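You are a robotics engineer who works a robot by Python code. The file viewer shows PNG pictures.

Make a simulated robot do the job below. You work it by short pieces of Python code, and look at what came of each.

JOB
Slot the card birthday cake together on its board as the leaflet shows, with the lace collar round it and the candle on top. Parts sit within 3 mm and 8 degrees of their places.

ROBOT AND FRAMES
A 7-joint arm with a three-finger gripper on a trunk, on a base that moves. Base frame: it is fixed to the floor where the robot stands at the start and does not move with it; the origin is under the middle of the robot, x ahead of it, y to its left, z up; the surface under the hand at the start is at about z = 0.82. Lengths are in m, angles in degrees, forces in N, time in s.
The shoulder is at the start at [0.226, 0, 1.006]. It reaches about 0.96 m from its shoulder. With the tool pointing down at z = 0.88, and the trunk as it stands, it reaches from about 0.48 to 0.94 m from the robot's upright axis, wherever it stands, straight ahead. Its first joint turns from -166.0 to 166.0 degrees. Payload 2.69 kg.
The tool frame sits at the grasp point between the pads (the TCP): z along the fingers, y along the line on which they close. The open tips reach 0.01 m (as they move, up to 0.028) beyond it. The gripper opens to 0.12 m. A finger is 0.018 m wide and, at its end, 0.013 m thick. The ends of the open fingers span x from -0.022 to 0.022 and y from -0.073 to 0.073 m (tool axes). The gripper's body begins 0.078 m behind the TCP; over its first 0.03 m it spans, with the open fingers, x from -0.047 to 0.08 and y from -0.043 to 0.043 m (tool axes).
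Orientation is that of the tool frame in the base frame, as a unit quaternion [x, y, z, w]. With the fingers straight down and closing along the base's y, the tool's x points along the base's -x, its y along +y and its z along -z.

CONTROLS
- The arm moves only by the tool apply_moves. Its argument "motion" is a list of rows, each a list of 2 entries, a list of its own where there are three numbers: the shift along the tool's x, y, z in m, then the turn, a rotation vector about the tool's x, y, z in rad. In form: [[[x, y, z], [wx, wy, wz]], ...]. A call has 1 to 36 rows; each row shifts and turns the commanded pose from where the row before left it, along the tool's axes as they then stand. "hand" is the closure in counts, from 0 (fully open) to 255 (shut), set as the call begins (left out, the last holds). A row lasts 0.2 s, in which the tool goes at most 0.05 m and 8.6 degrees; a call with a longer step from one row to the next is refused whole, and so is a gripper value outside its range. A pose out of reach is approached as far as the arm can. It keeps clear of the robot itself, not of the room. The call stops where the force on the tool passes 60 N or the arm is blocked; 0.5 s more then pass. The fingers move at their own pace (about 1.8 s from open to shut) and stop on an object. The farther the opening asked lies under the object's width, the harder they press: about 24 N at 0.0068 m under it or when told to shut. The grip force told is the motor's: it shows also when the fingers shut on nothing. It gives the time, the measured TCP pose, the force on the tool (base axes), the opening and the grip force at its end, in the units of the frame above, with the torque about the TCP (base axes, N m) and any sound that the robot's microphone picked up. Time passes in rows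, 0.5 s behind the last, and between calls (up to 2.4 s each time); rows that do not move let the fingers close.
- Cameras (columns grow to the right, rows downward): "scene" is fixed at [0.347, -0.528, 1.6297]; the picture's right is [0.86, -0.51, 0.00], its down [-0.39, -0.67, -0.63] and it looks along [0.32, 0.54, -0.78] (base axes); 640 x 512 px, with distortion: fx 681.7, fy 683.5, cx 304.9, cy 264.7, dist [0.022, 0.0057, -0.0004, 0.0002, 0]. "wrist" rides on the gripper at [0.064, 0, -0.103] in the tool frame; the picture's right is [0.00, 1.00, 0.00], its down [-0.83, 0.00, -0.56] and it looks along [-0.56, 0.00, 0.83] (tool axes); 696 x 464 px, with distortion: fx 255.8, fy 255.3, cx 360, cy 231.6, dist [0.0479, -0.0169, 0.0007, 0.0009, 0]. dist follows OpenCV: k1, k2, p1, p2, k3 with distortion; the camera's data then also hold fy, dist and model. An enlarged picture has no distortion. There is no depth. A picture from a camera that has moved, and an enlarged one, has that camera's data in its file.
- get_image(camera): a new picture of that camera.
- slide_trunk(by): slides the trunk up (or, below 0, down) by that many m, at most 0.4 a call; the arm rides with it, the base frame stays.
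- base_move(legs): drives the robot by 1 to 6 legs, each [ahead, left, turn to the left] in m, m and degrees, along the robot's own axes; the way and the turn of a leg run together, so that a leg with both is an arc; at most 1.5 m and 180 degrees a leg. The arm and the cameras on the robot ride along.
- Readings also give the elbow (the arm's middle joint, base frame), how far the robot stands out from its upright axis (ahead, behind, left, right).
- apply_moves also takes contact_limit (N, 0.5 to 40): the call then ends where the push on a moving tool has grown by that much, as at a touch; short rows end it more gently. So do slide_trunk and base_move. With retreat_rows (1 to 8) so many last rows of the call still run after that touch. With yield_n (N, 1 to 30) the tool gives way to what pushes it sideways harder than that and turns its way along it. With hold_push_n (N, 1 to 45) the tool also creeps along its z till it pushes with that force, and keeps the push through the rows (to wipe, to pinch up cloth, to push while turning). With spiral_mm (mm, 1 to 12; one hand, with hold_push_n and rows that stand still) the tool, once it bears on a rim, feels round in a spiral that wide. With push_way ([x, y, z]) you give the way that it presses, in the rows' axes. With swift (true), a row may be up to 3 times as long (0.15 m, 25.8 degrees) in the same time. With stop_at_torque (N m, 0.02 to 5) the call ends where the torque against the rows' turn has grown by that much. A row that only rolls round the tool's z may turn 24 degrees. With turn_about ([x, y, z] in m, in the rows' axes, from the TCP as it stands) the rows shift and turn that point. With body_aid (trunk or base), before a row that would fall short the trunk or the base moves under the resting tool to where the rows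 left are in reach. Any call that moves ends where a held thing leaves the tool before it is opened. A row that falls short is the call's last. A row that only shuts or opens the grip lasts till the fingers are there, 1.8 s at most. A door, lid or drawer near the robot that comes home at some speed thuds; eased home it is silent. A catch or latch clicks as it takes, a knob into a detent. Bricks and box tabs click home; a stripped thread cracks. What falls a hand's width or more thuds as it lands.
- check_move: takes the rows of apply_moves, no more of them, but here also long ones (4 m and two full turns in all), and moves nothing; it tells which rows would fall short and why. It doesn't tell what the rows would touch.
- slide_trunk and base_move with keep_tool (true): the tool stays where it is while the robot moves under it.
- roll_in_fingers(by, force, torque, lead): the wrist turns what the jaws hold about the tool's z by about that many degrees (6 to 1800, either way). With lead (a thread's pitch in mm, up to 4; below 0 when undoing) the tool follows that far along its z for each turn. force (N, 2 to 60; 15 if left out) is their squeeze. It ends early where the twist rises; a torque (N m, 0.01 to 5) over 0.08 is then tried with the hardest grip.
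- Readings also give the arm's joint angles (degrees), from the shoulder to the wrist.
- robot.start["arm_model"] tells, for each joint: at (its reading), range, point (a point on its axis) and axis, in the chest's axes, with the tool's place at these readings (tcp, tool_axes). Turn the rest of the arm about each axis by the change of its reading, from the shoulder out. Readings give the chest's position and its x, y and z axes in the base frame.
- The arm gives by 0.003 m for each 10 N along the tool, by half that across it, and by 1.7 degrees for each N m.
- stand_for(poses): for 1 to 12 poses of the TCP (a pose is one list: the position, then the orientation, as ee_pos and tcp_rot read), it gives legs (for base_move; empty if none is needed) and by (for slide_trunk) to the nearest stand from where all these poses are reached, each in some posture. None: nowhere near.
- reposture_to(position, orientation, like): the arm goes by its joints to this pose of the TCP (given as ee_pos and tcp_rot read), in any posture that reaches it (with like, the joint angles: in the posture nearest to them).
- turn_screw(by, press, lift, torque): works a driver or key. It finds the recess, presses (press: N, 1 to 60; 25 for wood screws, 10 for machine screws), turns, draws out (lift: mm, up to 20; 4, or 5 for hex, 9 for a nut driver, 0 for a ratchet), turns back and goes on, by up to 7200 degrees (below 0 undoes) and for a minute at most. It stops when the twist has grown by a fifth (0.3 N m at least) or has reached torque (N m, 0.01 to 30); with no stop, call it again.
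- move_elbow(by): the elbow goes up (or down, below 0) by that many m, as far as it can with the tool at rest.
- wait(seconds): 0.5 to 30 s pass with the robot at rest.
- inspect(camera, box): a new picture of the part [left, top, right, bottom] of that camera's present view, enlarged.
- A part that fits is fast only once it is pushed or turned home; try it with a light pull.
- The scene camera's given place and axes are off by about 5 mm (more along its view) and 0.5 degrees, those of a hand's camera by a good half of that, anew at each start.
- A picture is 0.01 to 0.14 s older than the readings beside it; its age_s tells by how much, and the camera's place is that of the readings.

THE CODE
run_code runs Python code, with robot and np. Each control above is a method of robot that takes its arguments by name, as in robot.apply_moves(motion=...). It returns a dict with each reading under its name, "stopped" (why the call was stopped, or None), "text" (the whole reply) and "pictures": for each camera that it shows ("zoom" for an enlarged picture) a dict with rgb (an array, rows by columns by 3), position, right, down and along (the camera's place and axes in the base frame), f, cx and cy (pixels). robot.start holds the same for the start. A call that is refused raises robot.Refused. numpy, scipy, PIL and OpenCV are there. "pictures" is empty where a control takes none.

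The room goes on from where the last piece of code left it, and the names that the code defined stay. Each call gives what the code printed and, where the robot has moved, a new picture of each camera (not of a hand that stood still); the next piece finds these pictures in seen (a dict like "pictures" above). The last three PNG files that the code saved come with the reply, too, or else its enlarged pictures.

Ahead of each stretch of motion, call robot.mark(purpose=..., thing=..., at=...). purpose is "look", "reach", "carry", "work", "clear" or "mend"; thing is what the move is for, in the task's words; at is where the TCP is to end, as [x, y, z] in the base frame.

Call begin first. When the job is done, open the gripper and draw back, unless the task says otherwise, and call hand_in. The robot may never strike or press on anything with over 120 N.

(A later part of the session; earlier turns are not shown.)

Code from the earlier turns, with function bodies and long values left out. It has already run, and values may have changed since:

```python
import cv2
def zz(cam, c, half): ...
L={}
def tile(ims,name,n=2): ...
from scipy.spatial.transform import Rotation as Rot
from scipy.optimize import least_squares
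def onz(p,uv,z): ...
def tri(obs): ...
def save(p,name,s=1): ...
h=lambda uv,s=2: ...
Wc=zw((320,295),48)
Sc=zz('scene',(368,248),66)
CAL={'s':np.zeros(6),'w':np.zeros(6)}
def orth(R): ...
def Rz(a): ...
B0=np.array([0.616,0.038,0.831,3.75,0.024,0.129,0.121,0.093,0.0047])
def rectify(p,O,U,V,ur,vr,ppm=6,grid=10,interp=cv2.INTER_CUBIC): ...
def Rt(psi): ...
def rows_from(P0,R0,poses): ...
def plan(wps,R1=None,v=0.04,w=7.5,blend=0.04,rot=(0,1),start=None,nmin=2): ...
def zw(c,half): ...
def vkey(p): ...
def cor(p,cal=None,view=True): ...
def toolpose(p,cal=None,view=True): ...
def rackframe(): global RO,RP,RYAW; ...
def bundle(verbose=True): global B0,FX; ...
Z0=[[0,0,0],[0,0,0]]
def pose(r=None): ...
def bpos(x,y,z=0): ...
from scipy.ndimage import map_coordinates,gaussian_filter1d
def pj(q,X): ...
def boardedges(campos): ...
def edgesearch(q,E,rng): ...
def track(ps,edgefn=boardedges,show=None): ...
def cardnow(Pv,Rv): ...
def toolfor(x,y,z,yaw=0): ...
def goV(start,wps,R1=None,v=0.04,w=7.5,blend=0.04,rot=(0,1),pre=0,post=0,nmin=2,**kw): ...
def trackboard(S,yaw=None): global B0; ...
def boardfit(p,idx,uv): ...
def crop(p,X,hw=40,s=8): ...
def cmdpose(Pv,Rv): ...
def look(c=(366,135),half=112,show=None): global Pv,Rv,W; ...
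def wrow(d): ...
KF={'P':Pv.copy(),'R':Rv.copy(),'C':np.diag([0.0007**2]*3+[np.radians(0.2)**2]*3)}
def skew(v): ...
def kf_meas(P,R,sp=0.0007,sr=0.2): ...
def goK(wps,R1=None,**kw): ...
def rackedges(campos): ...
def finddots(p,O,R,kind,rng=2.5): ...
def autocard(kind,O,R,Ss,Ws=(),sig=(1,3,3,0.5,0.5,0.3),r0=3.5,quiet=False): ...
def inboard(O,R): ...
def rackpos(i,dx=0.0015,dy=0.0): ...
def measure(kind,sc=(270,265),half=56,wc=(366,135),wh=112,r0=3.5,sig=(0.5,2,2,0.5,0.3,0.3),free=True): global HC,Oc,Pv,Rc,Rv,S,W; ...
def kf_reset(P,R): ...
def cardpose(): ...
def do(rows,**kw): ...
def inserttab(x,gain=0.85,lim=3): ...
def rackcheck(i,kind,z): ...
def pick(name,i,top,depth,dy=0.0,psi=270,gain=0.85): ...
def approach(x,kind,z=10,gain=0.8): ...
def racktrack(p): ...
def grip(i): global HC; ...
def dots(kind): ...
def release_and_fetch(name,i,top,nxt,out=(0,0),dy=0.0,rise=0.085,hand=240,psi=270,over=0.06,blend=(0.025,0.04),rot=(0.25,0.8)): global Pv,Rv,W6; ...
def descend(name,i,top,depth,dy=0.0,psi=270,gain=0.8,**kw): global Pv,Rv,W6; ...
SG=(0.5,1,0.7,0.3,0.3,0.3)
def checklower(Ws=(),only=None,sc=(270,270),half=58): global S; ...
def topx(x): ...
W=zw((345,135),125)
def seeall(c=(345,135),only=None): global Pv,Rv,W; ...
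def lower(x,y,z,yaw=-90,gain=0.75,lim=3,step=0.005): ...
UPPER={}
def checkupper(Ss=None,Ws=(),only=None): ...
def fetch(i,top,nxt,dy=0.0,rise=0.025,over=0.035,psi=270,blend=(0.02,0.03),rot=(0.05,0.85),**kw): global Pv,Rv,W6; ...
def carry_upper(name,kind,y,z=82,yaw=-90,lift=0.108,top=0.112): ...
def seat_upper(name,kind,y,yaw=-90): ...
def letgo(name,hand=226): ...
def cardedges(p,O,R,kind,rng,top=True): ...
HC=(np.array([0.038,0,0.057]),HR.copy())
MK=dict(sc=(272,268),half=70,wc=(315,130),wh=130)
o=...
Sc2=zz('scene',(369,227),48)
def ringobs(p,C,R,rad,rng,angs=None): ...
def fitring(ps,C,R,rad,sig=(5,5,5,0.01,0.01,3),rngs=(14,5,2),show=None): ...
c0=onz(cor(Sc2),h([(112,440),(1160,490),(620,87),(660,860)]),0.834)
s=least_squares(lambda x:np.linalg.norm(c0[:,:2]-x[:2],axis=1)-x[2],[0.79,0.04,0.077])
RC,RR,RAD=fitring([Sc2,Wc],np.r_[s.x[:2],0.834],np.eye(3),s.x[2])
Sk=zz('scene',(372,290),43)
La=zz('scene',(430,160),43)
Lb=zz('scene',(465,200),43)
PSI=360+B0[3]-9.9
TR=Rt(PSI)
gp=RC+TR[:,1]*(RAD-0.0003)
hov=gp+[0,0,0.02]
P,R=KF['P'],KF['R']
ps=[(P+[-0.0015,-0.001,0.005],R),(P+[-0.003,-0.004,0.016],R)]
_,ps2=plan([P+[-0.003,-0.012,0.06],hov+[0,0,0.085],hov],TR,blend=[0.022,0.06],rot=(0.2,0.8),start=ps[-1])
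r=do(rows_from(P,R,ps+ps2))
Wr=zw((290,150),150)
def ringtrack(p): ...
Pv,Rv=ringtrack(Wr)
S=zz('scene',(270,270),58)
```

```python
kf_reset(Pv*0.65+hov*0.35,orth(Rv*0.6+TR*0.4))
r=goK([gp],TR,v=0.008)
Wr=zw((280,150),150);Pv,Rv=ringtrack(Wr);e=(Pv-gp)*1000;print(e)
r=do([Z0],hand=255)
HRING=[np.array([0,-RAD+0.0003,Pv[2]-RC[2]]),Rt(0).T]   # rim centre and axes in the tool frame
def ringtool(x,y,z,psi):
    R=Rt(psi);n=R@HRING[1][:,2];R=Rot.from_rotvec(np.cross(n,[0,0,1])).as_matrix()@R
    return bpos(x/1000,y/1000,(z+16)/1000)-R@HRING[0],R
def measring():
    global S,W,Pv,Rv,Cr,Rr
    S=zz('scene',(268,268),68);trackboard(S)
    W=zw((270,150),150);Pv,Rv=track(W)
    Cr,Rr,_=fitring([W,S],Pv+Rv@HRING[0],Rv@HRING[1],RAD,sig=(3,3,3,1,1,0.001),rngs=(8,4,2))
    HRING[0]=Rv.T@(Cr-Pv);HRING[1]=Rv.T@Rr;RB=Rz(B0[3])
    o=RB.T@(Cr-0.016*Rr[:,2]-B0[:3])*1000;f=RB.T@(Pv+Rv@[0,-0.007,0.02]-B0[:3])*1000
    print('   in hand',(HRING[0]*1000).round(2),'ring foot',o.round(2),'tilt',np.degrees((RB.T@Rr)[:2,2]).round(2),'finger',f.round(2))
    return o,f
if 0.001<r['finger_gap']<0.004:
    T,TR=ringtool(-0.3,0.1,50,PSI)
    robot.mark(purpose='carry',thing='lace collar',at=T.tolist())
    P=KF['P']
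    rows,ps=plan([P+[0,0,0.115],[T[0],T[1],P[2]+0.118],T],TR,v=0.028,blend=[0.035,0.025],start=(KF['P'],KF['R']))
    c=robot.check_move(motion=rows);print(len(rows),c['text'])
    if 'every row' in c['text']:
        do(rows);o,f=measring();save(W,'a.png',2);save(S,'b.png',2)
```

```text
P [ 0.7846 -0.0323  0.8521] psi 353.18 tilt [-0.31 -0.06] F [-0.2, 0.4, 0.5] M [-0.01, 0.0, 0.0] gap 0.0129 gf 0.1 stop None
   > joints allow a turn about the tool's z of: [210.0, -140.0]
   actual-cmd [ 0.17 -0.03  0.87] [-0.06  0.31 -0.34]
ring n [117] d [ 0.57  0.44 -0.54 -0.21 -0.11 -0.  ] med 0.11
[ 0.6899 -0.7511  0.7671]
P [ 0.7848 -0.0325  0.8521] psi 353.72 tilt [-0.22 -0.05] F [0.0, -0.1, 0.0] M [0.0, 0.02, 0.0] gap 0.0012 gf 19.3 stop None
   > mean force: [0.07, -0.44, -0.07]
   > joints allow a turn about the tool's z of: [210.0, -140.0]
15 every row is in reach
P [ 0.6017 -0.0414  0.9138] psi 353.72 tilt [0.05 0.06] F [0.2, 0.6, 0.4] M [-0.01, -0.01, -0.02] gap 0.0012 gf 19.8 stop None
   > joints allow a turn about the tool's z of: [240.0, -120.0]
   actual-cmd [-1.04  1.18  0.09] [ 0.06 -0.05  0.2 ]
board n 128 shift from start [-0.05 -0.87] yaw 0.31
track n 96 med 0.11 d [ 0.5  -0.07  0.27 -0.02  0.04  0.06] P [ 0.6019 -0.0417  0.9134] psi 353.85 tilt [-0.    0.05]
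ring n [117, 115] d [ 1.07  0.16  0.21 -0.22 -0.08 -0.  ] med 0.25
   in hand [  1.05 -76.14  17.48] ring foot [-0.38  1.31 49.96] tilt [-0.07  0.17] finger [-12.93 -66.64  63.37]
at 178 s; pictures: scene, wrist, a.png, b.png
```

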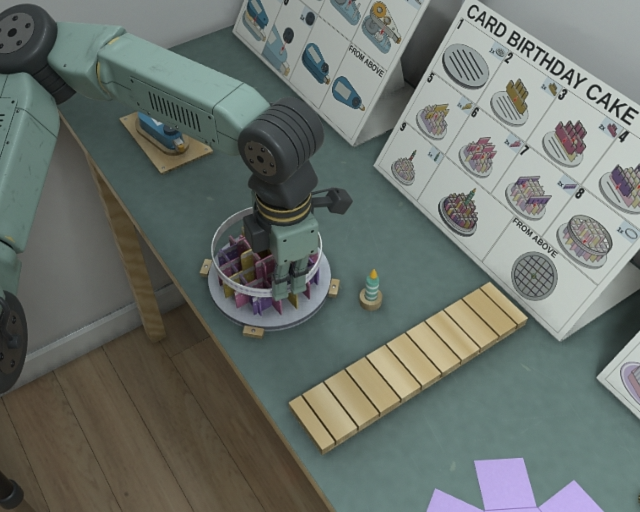

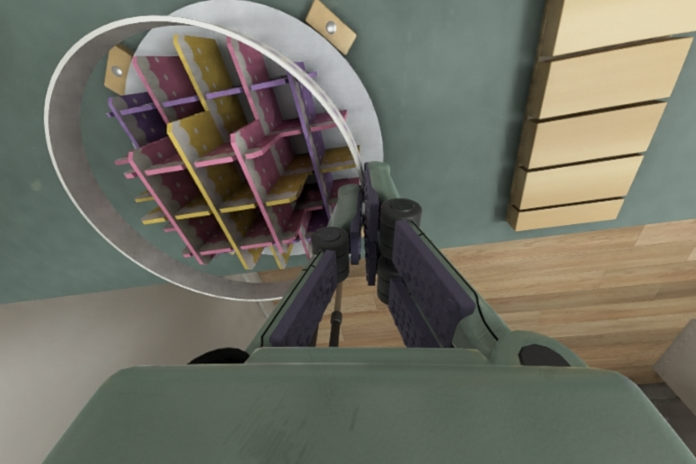

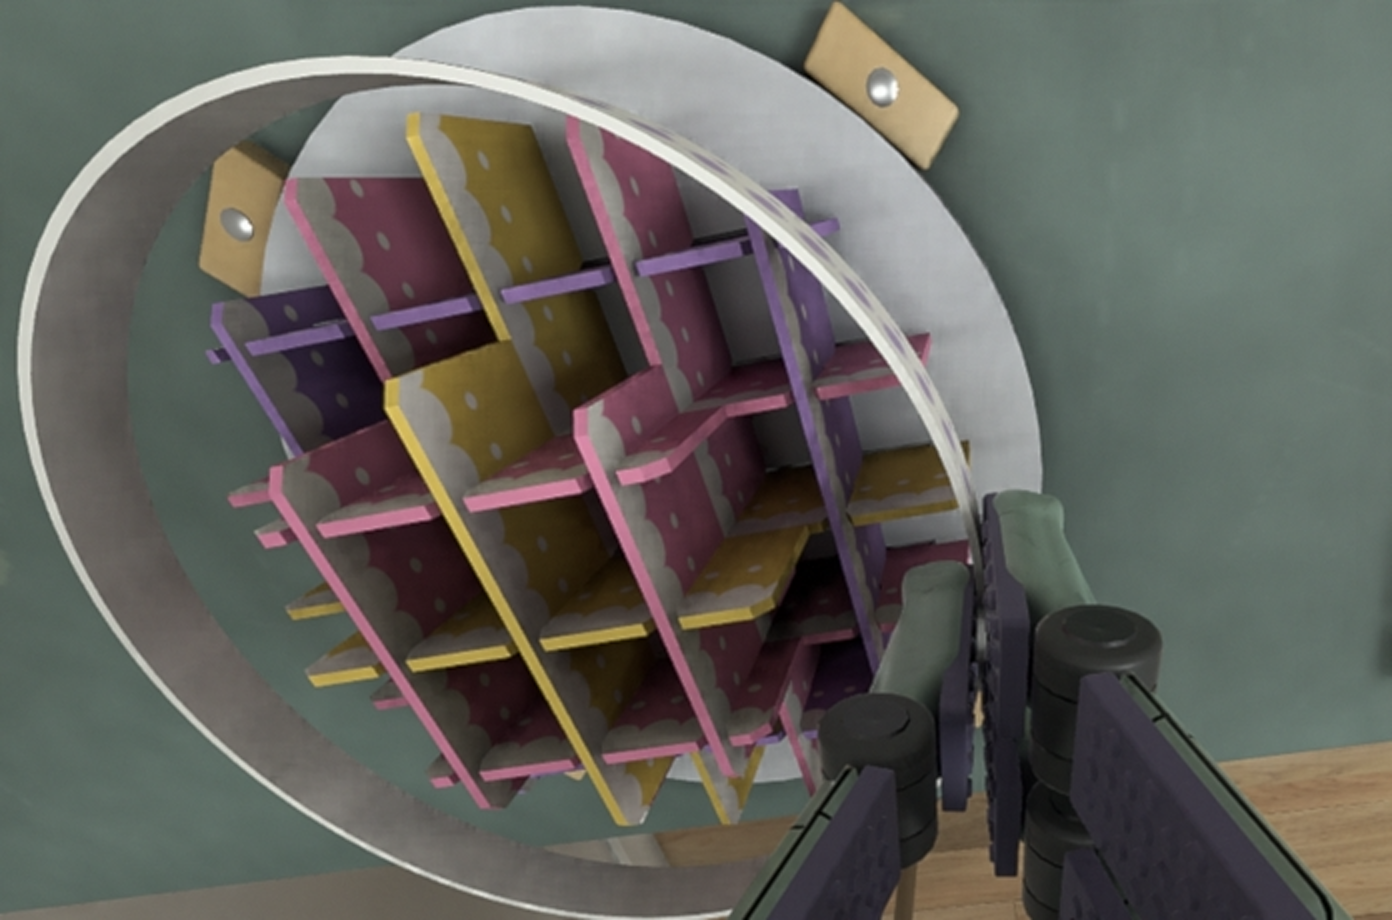

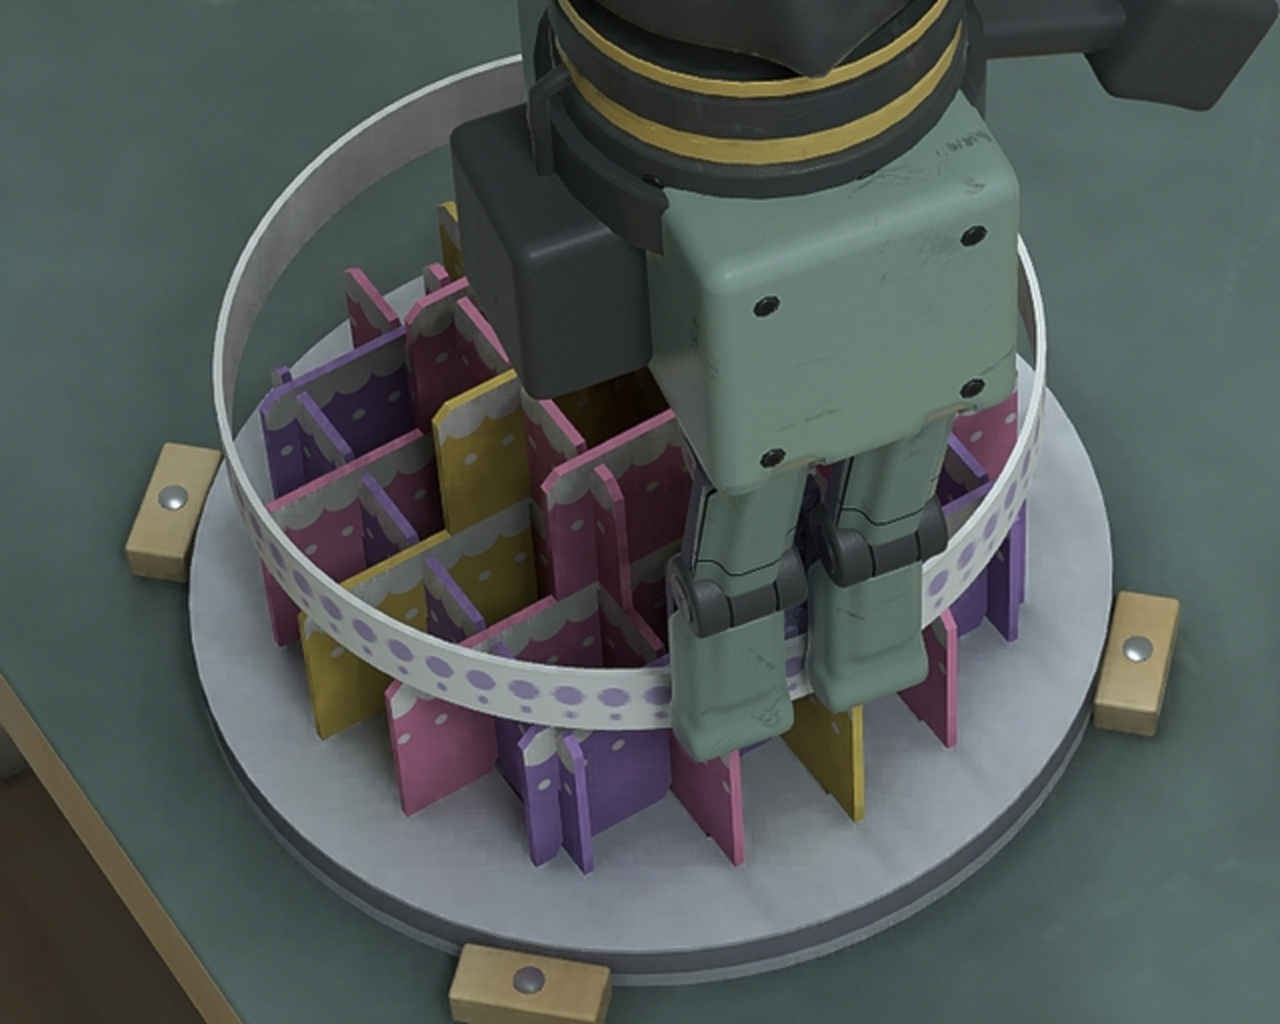

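```python
PSI=354.4
def ringlower(z,gain=0.7,lim=2,step=0.003,cx=-0.25,cy=0.15):
    T,TR=ringtool(0,0,0,PSI)
    TR=Rv@Rot.from_rotvec(Rot.from_matrix(Rv.T@TR).as_rotvec()*0.8).as_matrix()
    T0=bpos((cx+(1-gain)*(o[0]-cx))/1000,(cy+(1-gain)*(o[1]-cy))/1000,(o[2]+16-0.4)/1000)-TR@HRING[0]
    dz=(o[2]-0.4-z)/1000;n=max(1,int(np.ceil(dz/step)))
    return do(rows_from(Pv,Rv,[(T0,TR)]+[(T0-[0,0,dz*k/n],TR) for k in range(1,n+1)]),contact_limit=lim)
robot.mark(purpose='carry',thing='lace collar',at=ringtool(0,0,0,PSI)[0].tolist())
r=ringlower(41);o,f=measring()
if not r['stopped'] and np.hypot(o[0]+0.25,o[1]-0.15)<1.5:
    r=ringlower(28);o,f=measring()
save(W,'a.png',2);save(S,'b.png',2)
```

```text
P [ 0.6024 -0.0441  0.9041] psi 354.19 tilt [-0.01  0.  ] F [0.1, -0.3, 1.0] M [-0.03, 0.01, 0.01] gap 0.0012 gf 20.0 stop None
   > joints allow a turn about the tool's z of: [240.0, -110.0]
   actual-cmd [-0.79 -0.86 -0.5 ] [-0.13 -0.04  0.22]
board n 126 shift from start [-0.07 -0.91] yaw 0.31
track n 82 med 0.13 d [-0.89 -0.73  0.15 -0.02  0.03  0.06] P [ 0.6028 -0.0438  0.904 ] psi 354.29 tilt [-0.07 -0.  ]
ring n [119, 112] d [-0.05 -0.08 -0.25  0.29 -0.2   0.  ] med 0.12
   in hand [  1.01 -76.06  17.73] ring foot [-0.17 -0.77 40.19] tilt [-0.22 -0.06] finger [-12.19 -68.81  53.93]
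P [ 0.602  -0.0431  0.8917] psi 354.17 tilt [0.01 0.01] F [0.5, -0.3, -0.5] M [0.0, -0.02, -0.01] gap 0.0012 gf 20.1 stop None
   > joints allow a turn about the tool's z of: [240.0, -110.0]
   actual-cmd [-1.18 -0.25 -0.64] [-0.04 -0.21  0.05]
board n 126 shift from start [-0.07 -0.94] yaw 0.31
track n 63 med 0.12 d [-0.82 -0.61  0.86 -0.02  0.03  0.17] P [ 0.6024 -0.0431  0.8923] psi 354.39 tilt [ 0.05 -0.02]
ring n [108, 109] d [ 0.1   0.21 -0.08 -0.07  0.22 -0.  ] med 0.18
   in hand [  1.09 -76.28  17.81] ring foot [-0.56  0.16 28.37] tilt [-0.11  0.02] finger [-12.53 -68.08  42.2 ]
at 181 s; pictures: scene, wrist, a.png, b.png
```

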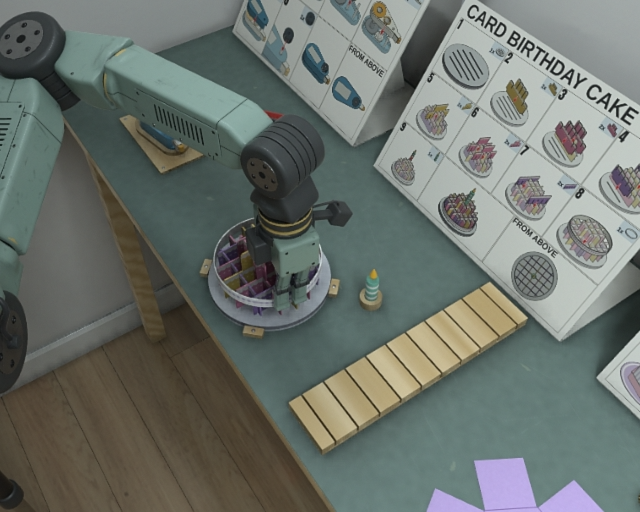

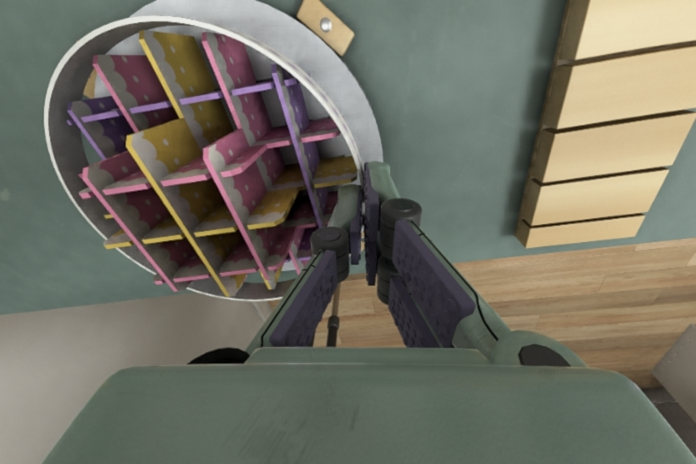

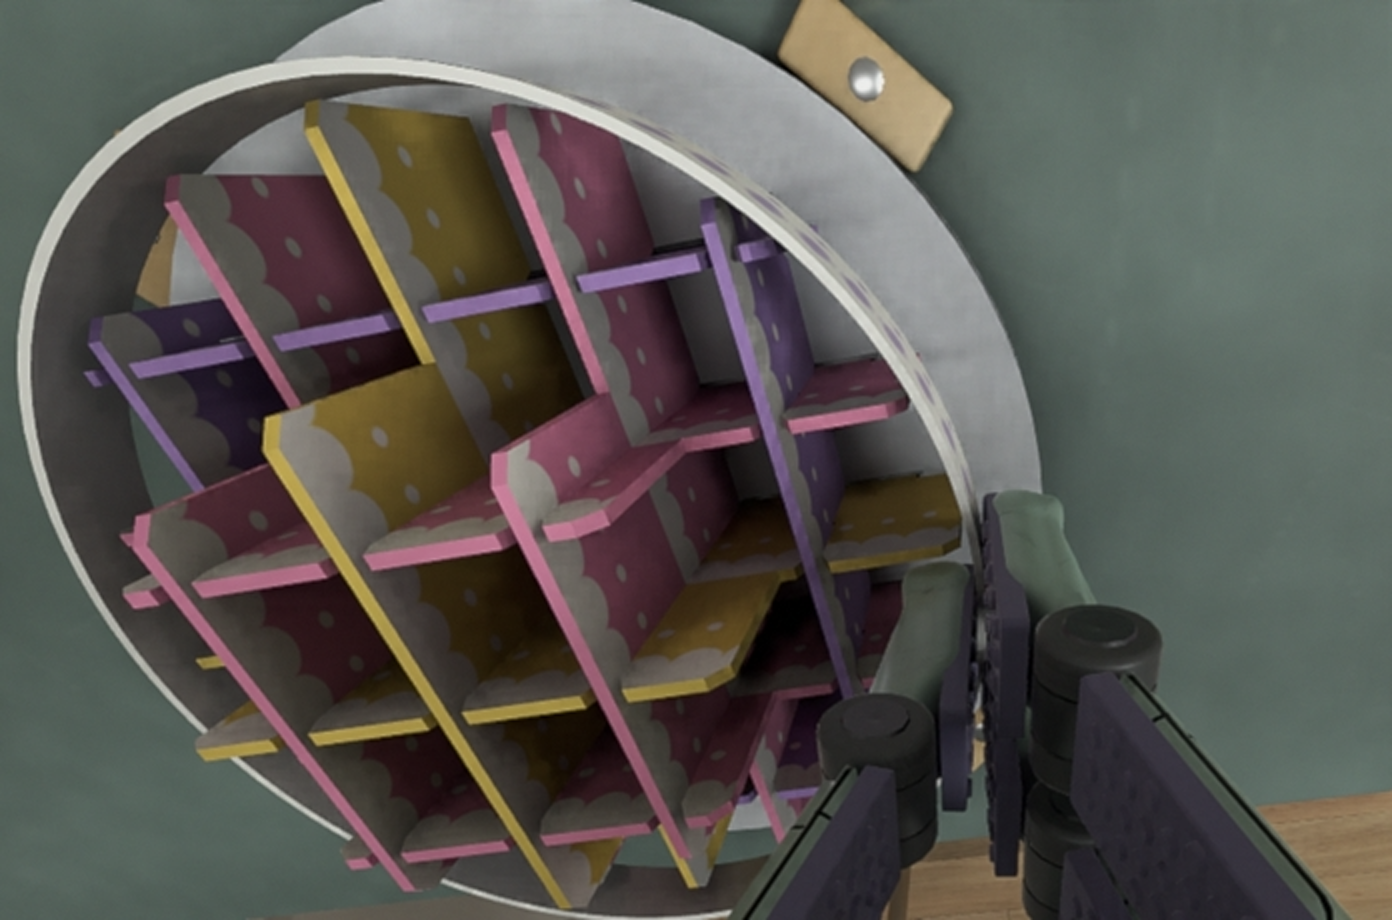

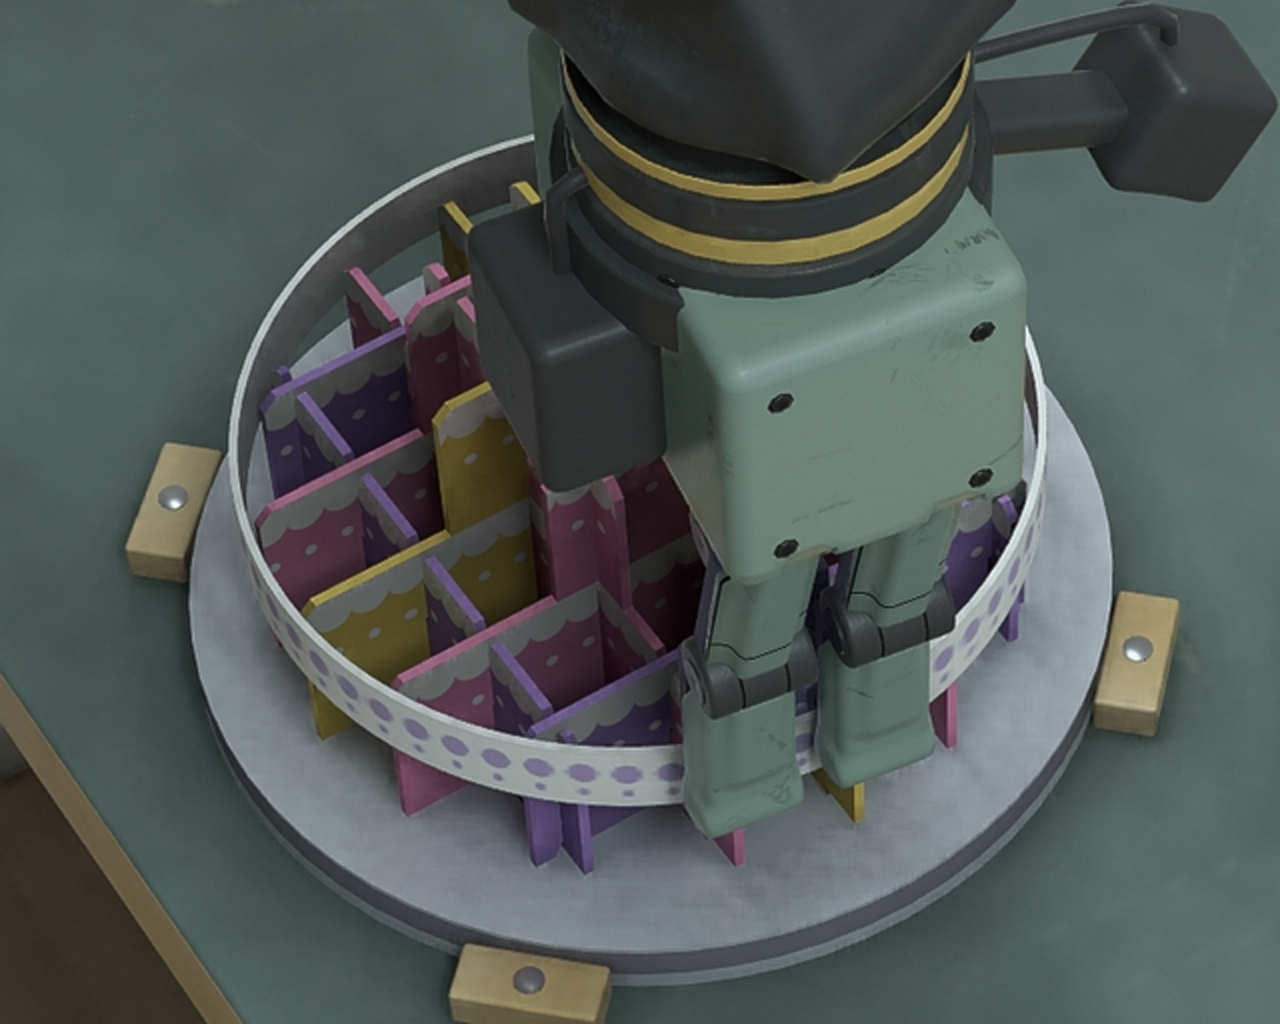

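```python
r=ringlower(-1.5,lim=3,step=0.004,cx=-0.1);o,f=measring()
save(W,'a.png',2);save(S,'b.png',2)
```

```text
P [ 0.603  -0.0431  0.8638] psi 354.16 tilt [-0.  0.] F [-0.3, -0.4, -0.2] M [0.01, 0.0, -0.01] gap 0.0012 gf 19.9 stop None
   > joints allow a turn about the tool's z of: [230.0, -110.0]
   actual-cmd [-0.18 -0.21  1.45] [-0.06 -0.24  0.03]
board n 131 shift from start [-0.04 -0.86] yaw 0.31
track n 54 med 0.12 d [ 0.03  0.11 -0.11  0.06 -0.1   0.02] P [ 0.6032 -0.0431  0.8635] psi 354.18 tilt [0.06 0.13]
ring n [49, 67] d [-0.26 -0.73  1.6  -0.13 -0.1  -0.  ] med 0.21
   in hand [  0.91 -75.52  16.21] ring foot [ 0.27 -0.66  1.43] tilt [-0.23  0.01] finger [-11.68 -68.13  13.48]
at 183 s; pictures: scene, wrist, a.png, b.png
```

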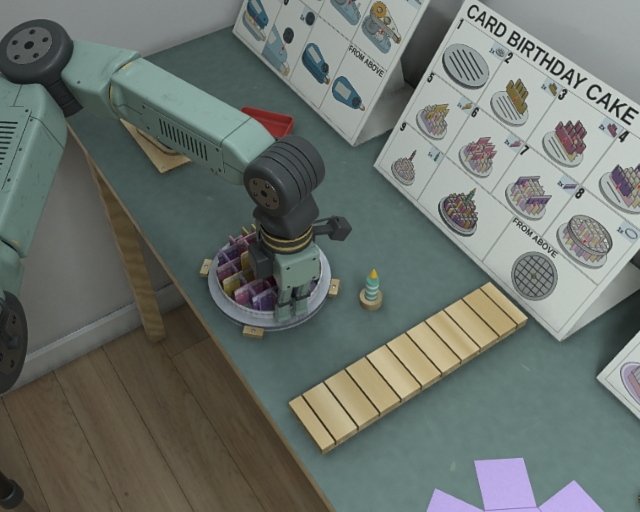

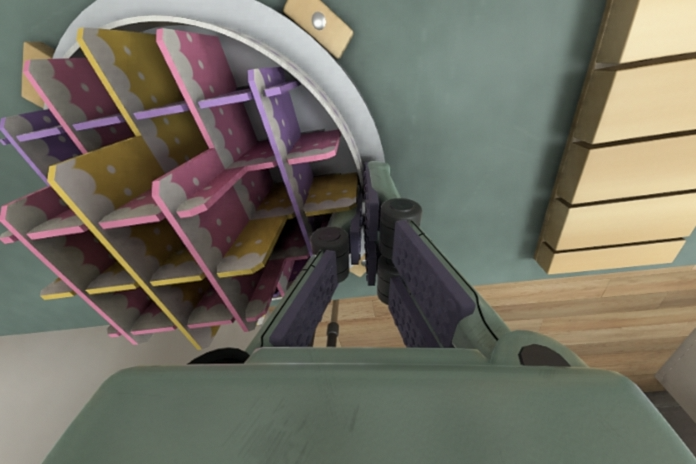

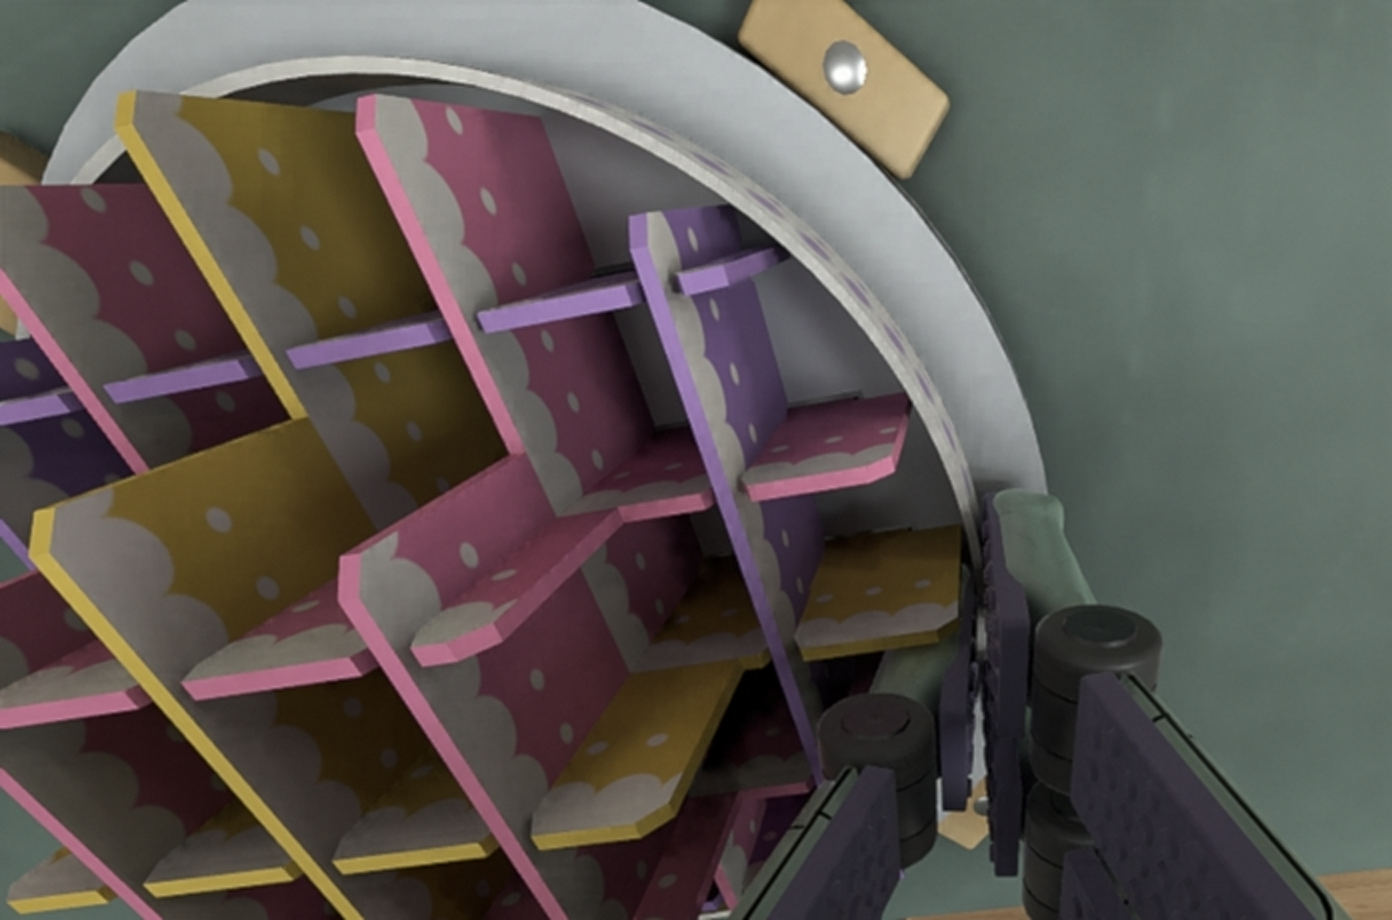

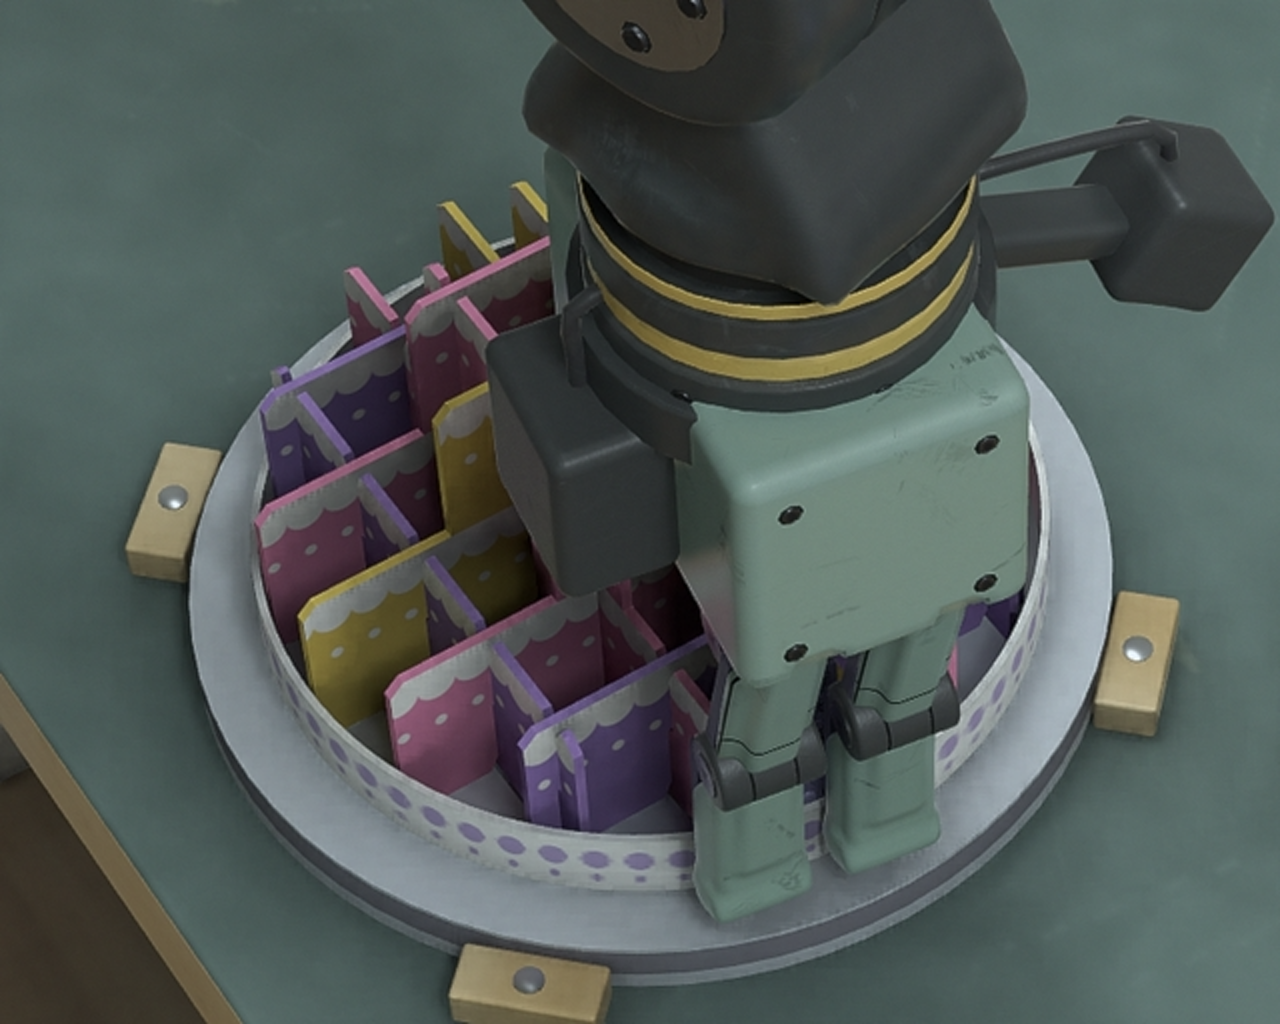

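```python
kf_reset(Pv,Rv)
robot.mark(purpose='clear',thing='lace collar',at=(Pv+[0,0,0.045]).tolist())
r=do([wrow([-0.7,-0.3,0]),wrow([-0.5,-0.3,0]),Z0]+[wrow([0,0,d]) for d in (3,6,8,8,8,7,5)],hand=227)
S=zz('scene',(268,268),68);trackboard(S);W=zw((270,150),150);Pv,Rv=track(W)
save(W,'a.png',1);save(S,'b.png',2)
print(L[9]['rgb'].shape)
# candle geometry
tipv=tri([(cor(Sc),h((688,673))),(cor(Wc),h((81,572)))]);print(tipv)
CT=tipv[0];v=cor(Sk)['position']-CT;v[2]=0;v/=np.linalg.norm(v);u_=np.array([-v[1],v[0],0])
v2=cor(Wc)['position']-CT;v2[2]=0;v2/=np.linalg.norm(v2);u2=np.array([-v2[1],v2[0],0])
O0=np.r_[CT[:2],0.8182]
save(np.hstack([rectify(Sk,O0,u_,[0,0,1],(-22,22),(-25,82),9),rectify(Sk,O0+v*0.009,u_,[0,0,1],(-22,22),(-25,82),9),rectify(Wc,O0,u2,[0,0,1],(-22,22),(-25,82),9)]),'c.png')
```

```text
P [ 0.6035 -0.0432  0.9076] psi 354.07 tilt [-0.01  0.02] F [0.8, -0.2, -0.3] M [0.0, 0.01, -0.01] gap 0.0127 gf 0.1 stop None
   > joints allow a turn about the tool's z of: [240.0, -120.0]
   actual-cmd [ 1.46  0.62 -0.94] [-0.11  0.07 -0.11]
board n 129 shift from start [-0.05 -0.85] yaw 0.31
track n 126 med 0.14 d [-0.87 -0.54 -0.7  -0.06 -0.03  0.09] P [ 0.6031 -0.0433  0.9083] psi 354.22 tilt [0.12 0.03]
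(512, 640, 3)
(array([ 0.7175, -0.076 ,  0.8942]), [4.056572102354072e-05, 4.0565721023331164e-05])
at 186 s; pictures: scene, wrist, a.png, b.png, c.png
```

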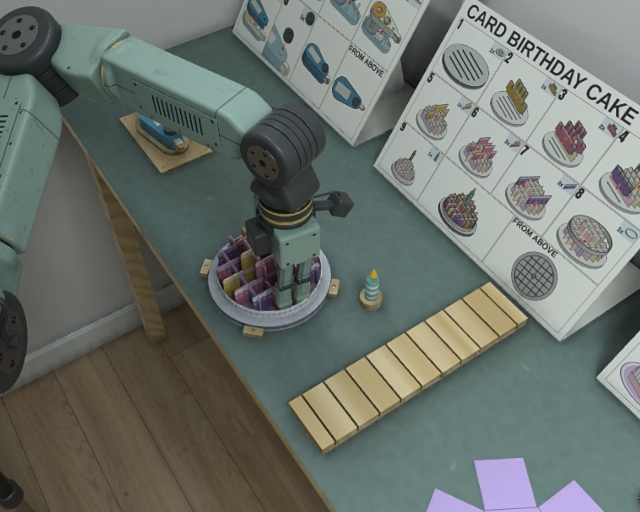

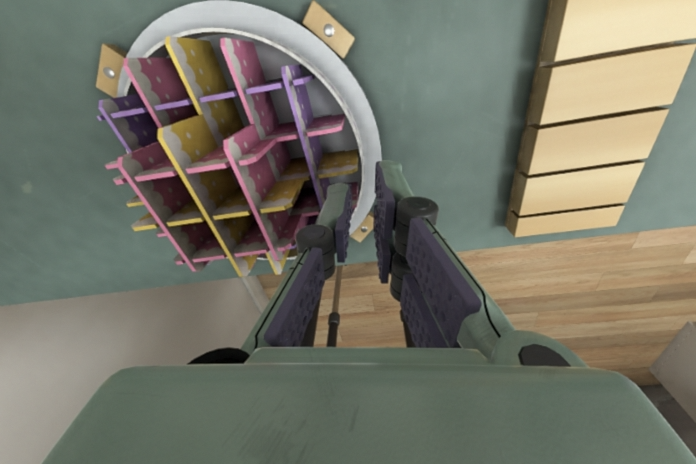

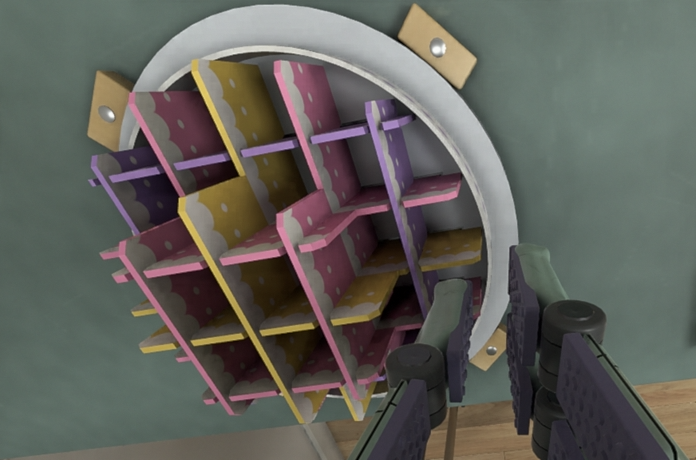

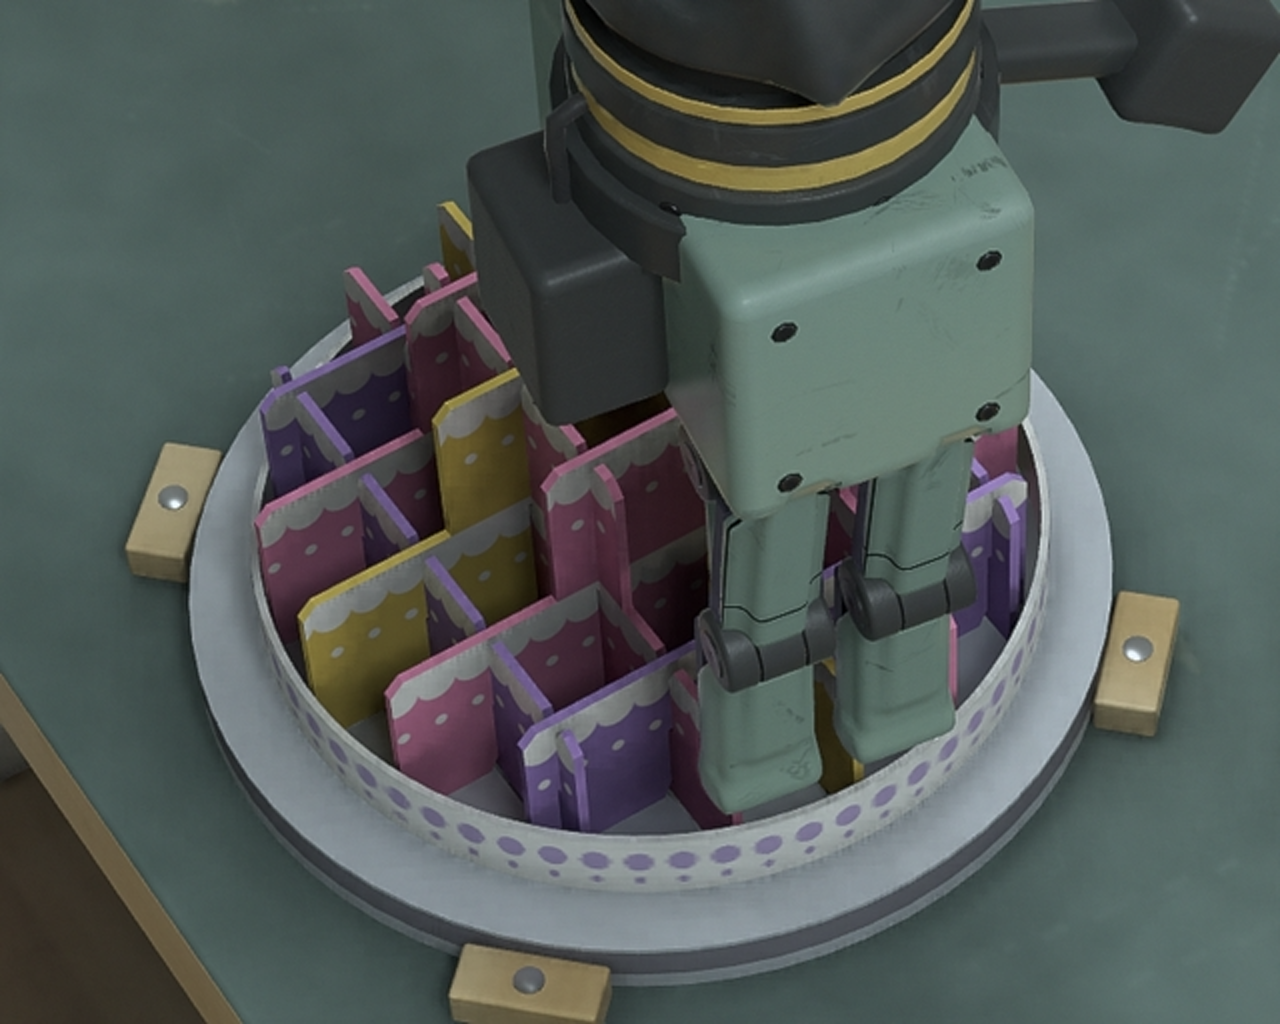

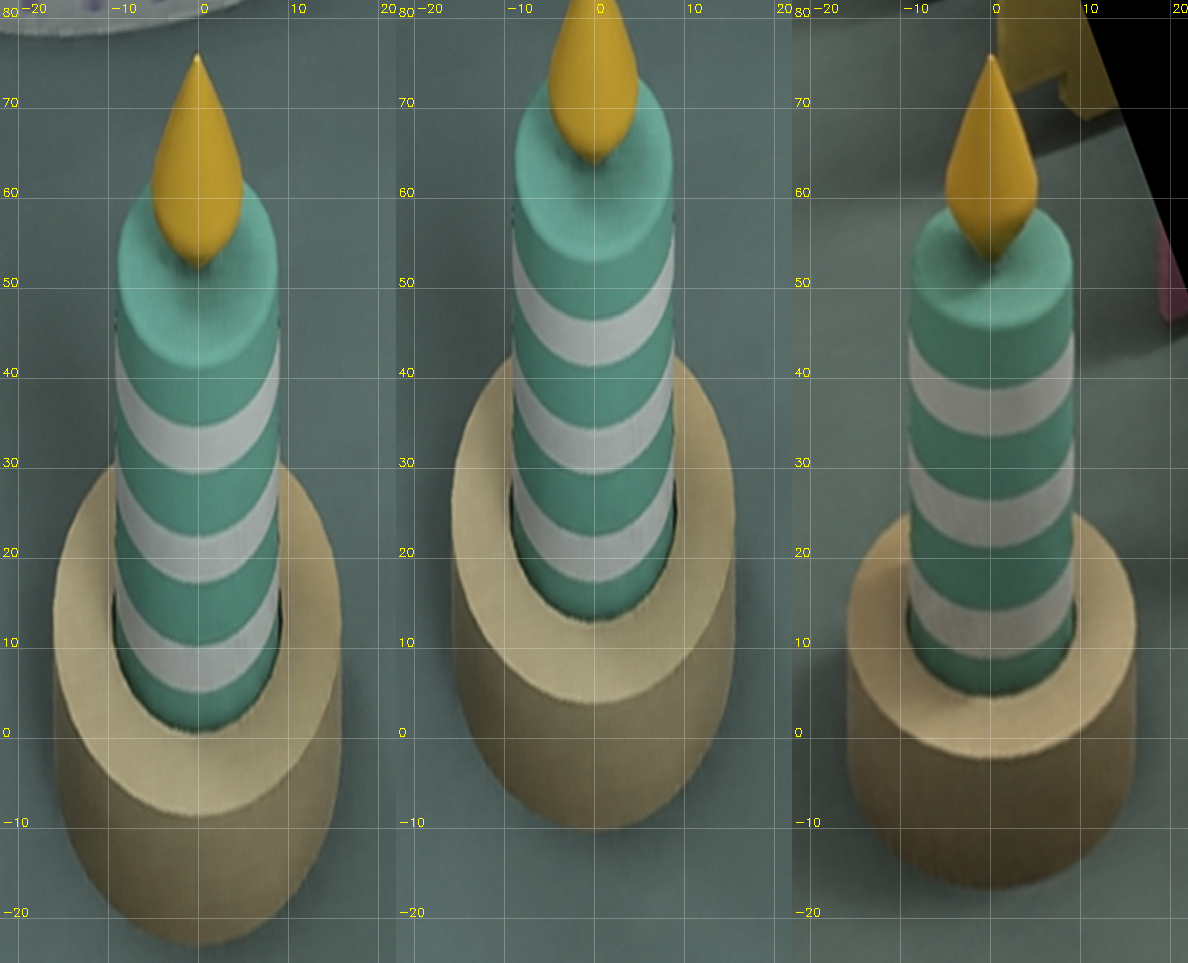

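```python
kf_reset(Pv,Rv)
TR=Rt(270+RYAW);gp=np.r_[CT[:2],0.8712]-TR[:,1]*0.0004;hov=gp+[0,0,0.034]
robot.mark(purpose='reach',thing='candle',at=gp.tolist())
r=goK([Pv+[0.004,-0.018,0.045],np.r_[gp[:2],0.958],hov],TR,v=0.03,blend=[0.025,0.028],rot=(0.18,0.85),hand=183)
Wk=zw((365,185),75);Sk2=zz('scene',(375,282),43)
save(Wk,'a.png',2);save(Sk2,'b.png',1)
print(pj(cor(Wk),[CT,np.r_[CT[:2],0.8722],np.r_[CT[:2],0.8322]])*2+0.5)
S=zz('scene',(270,270),58);save(S,'c.png',2);trackboard(S)
```

```text
P [ 0.7167 -0.0767  0.9049] psi 273.07 tilt [-0.54  0.03] F [-0.8, 0.3, 0.0] M [-0.01, 0.05, 0.01] gap 0.034 gf 0.1 stop None
   > joints allow a turn about the tool's z of: [140.0, -200.0]
   actual-cmd [-1.22 -0.71 -0.32] [ 0.03  0.54 -0.06]
[[679.5213 645.5796]
 [676.9205 530.2075]
 [673.5107 378.9499]]
board n 139 shift from start [ 0.02 -0.74] yaw 0.31
at 190 s; pictures: scene, wrist, a.png, b.png, c.png
```

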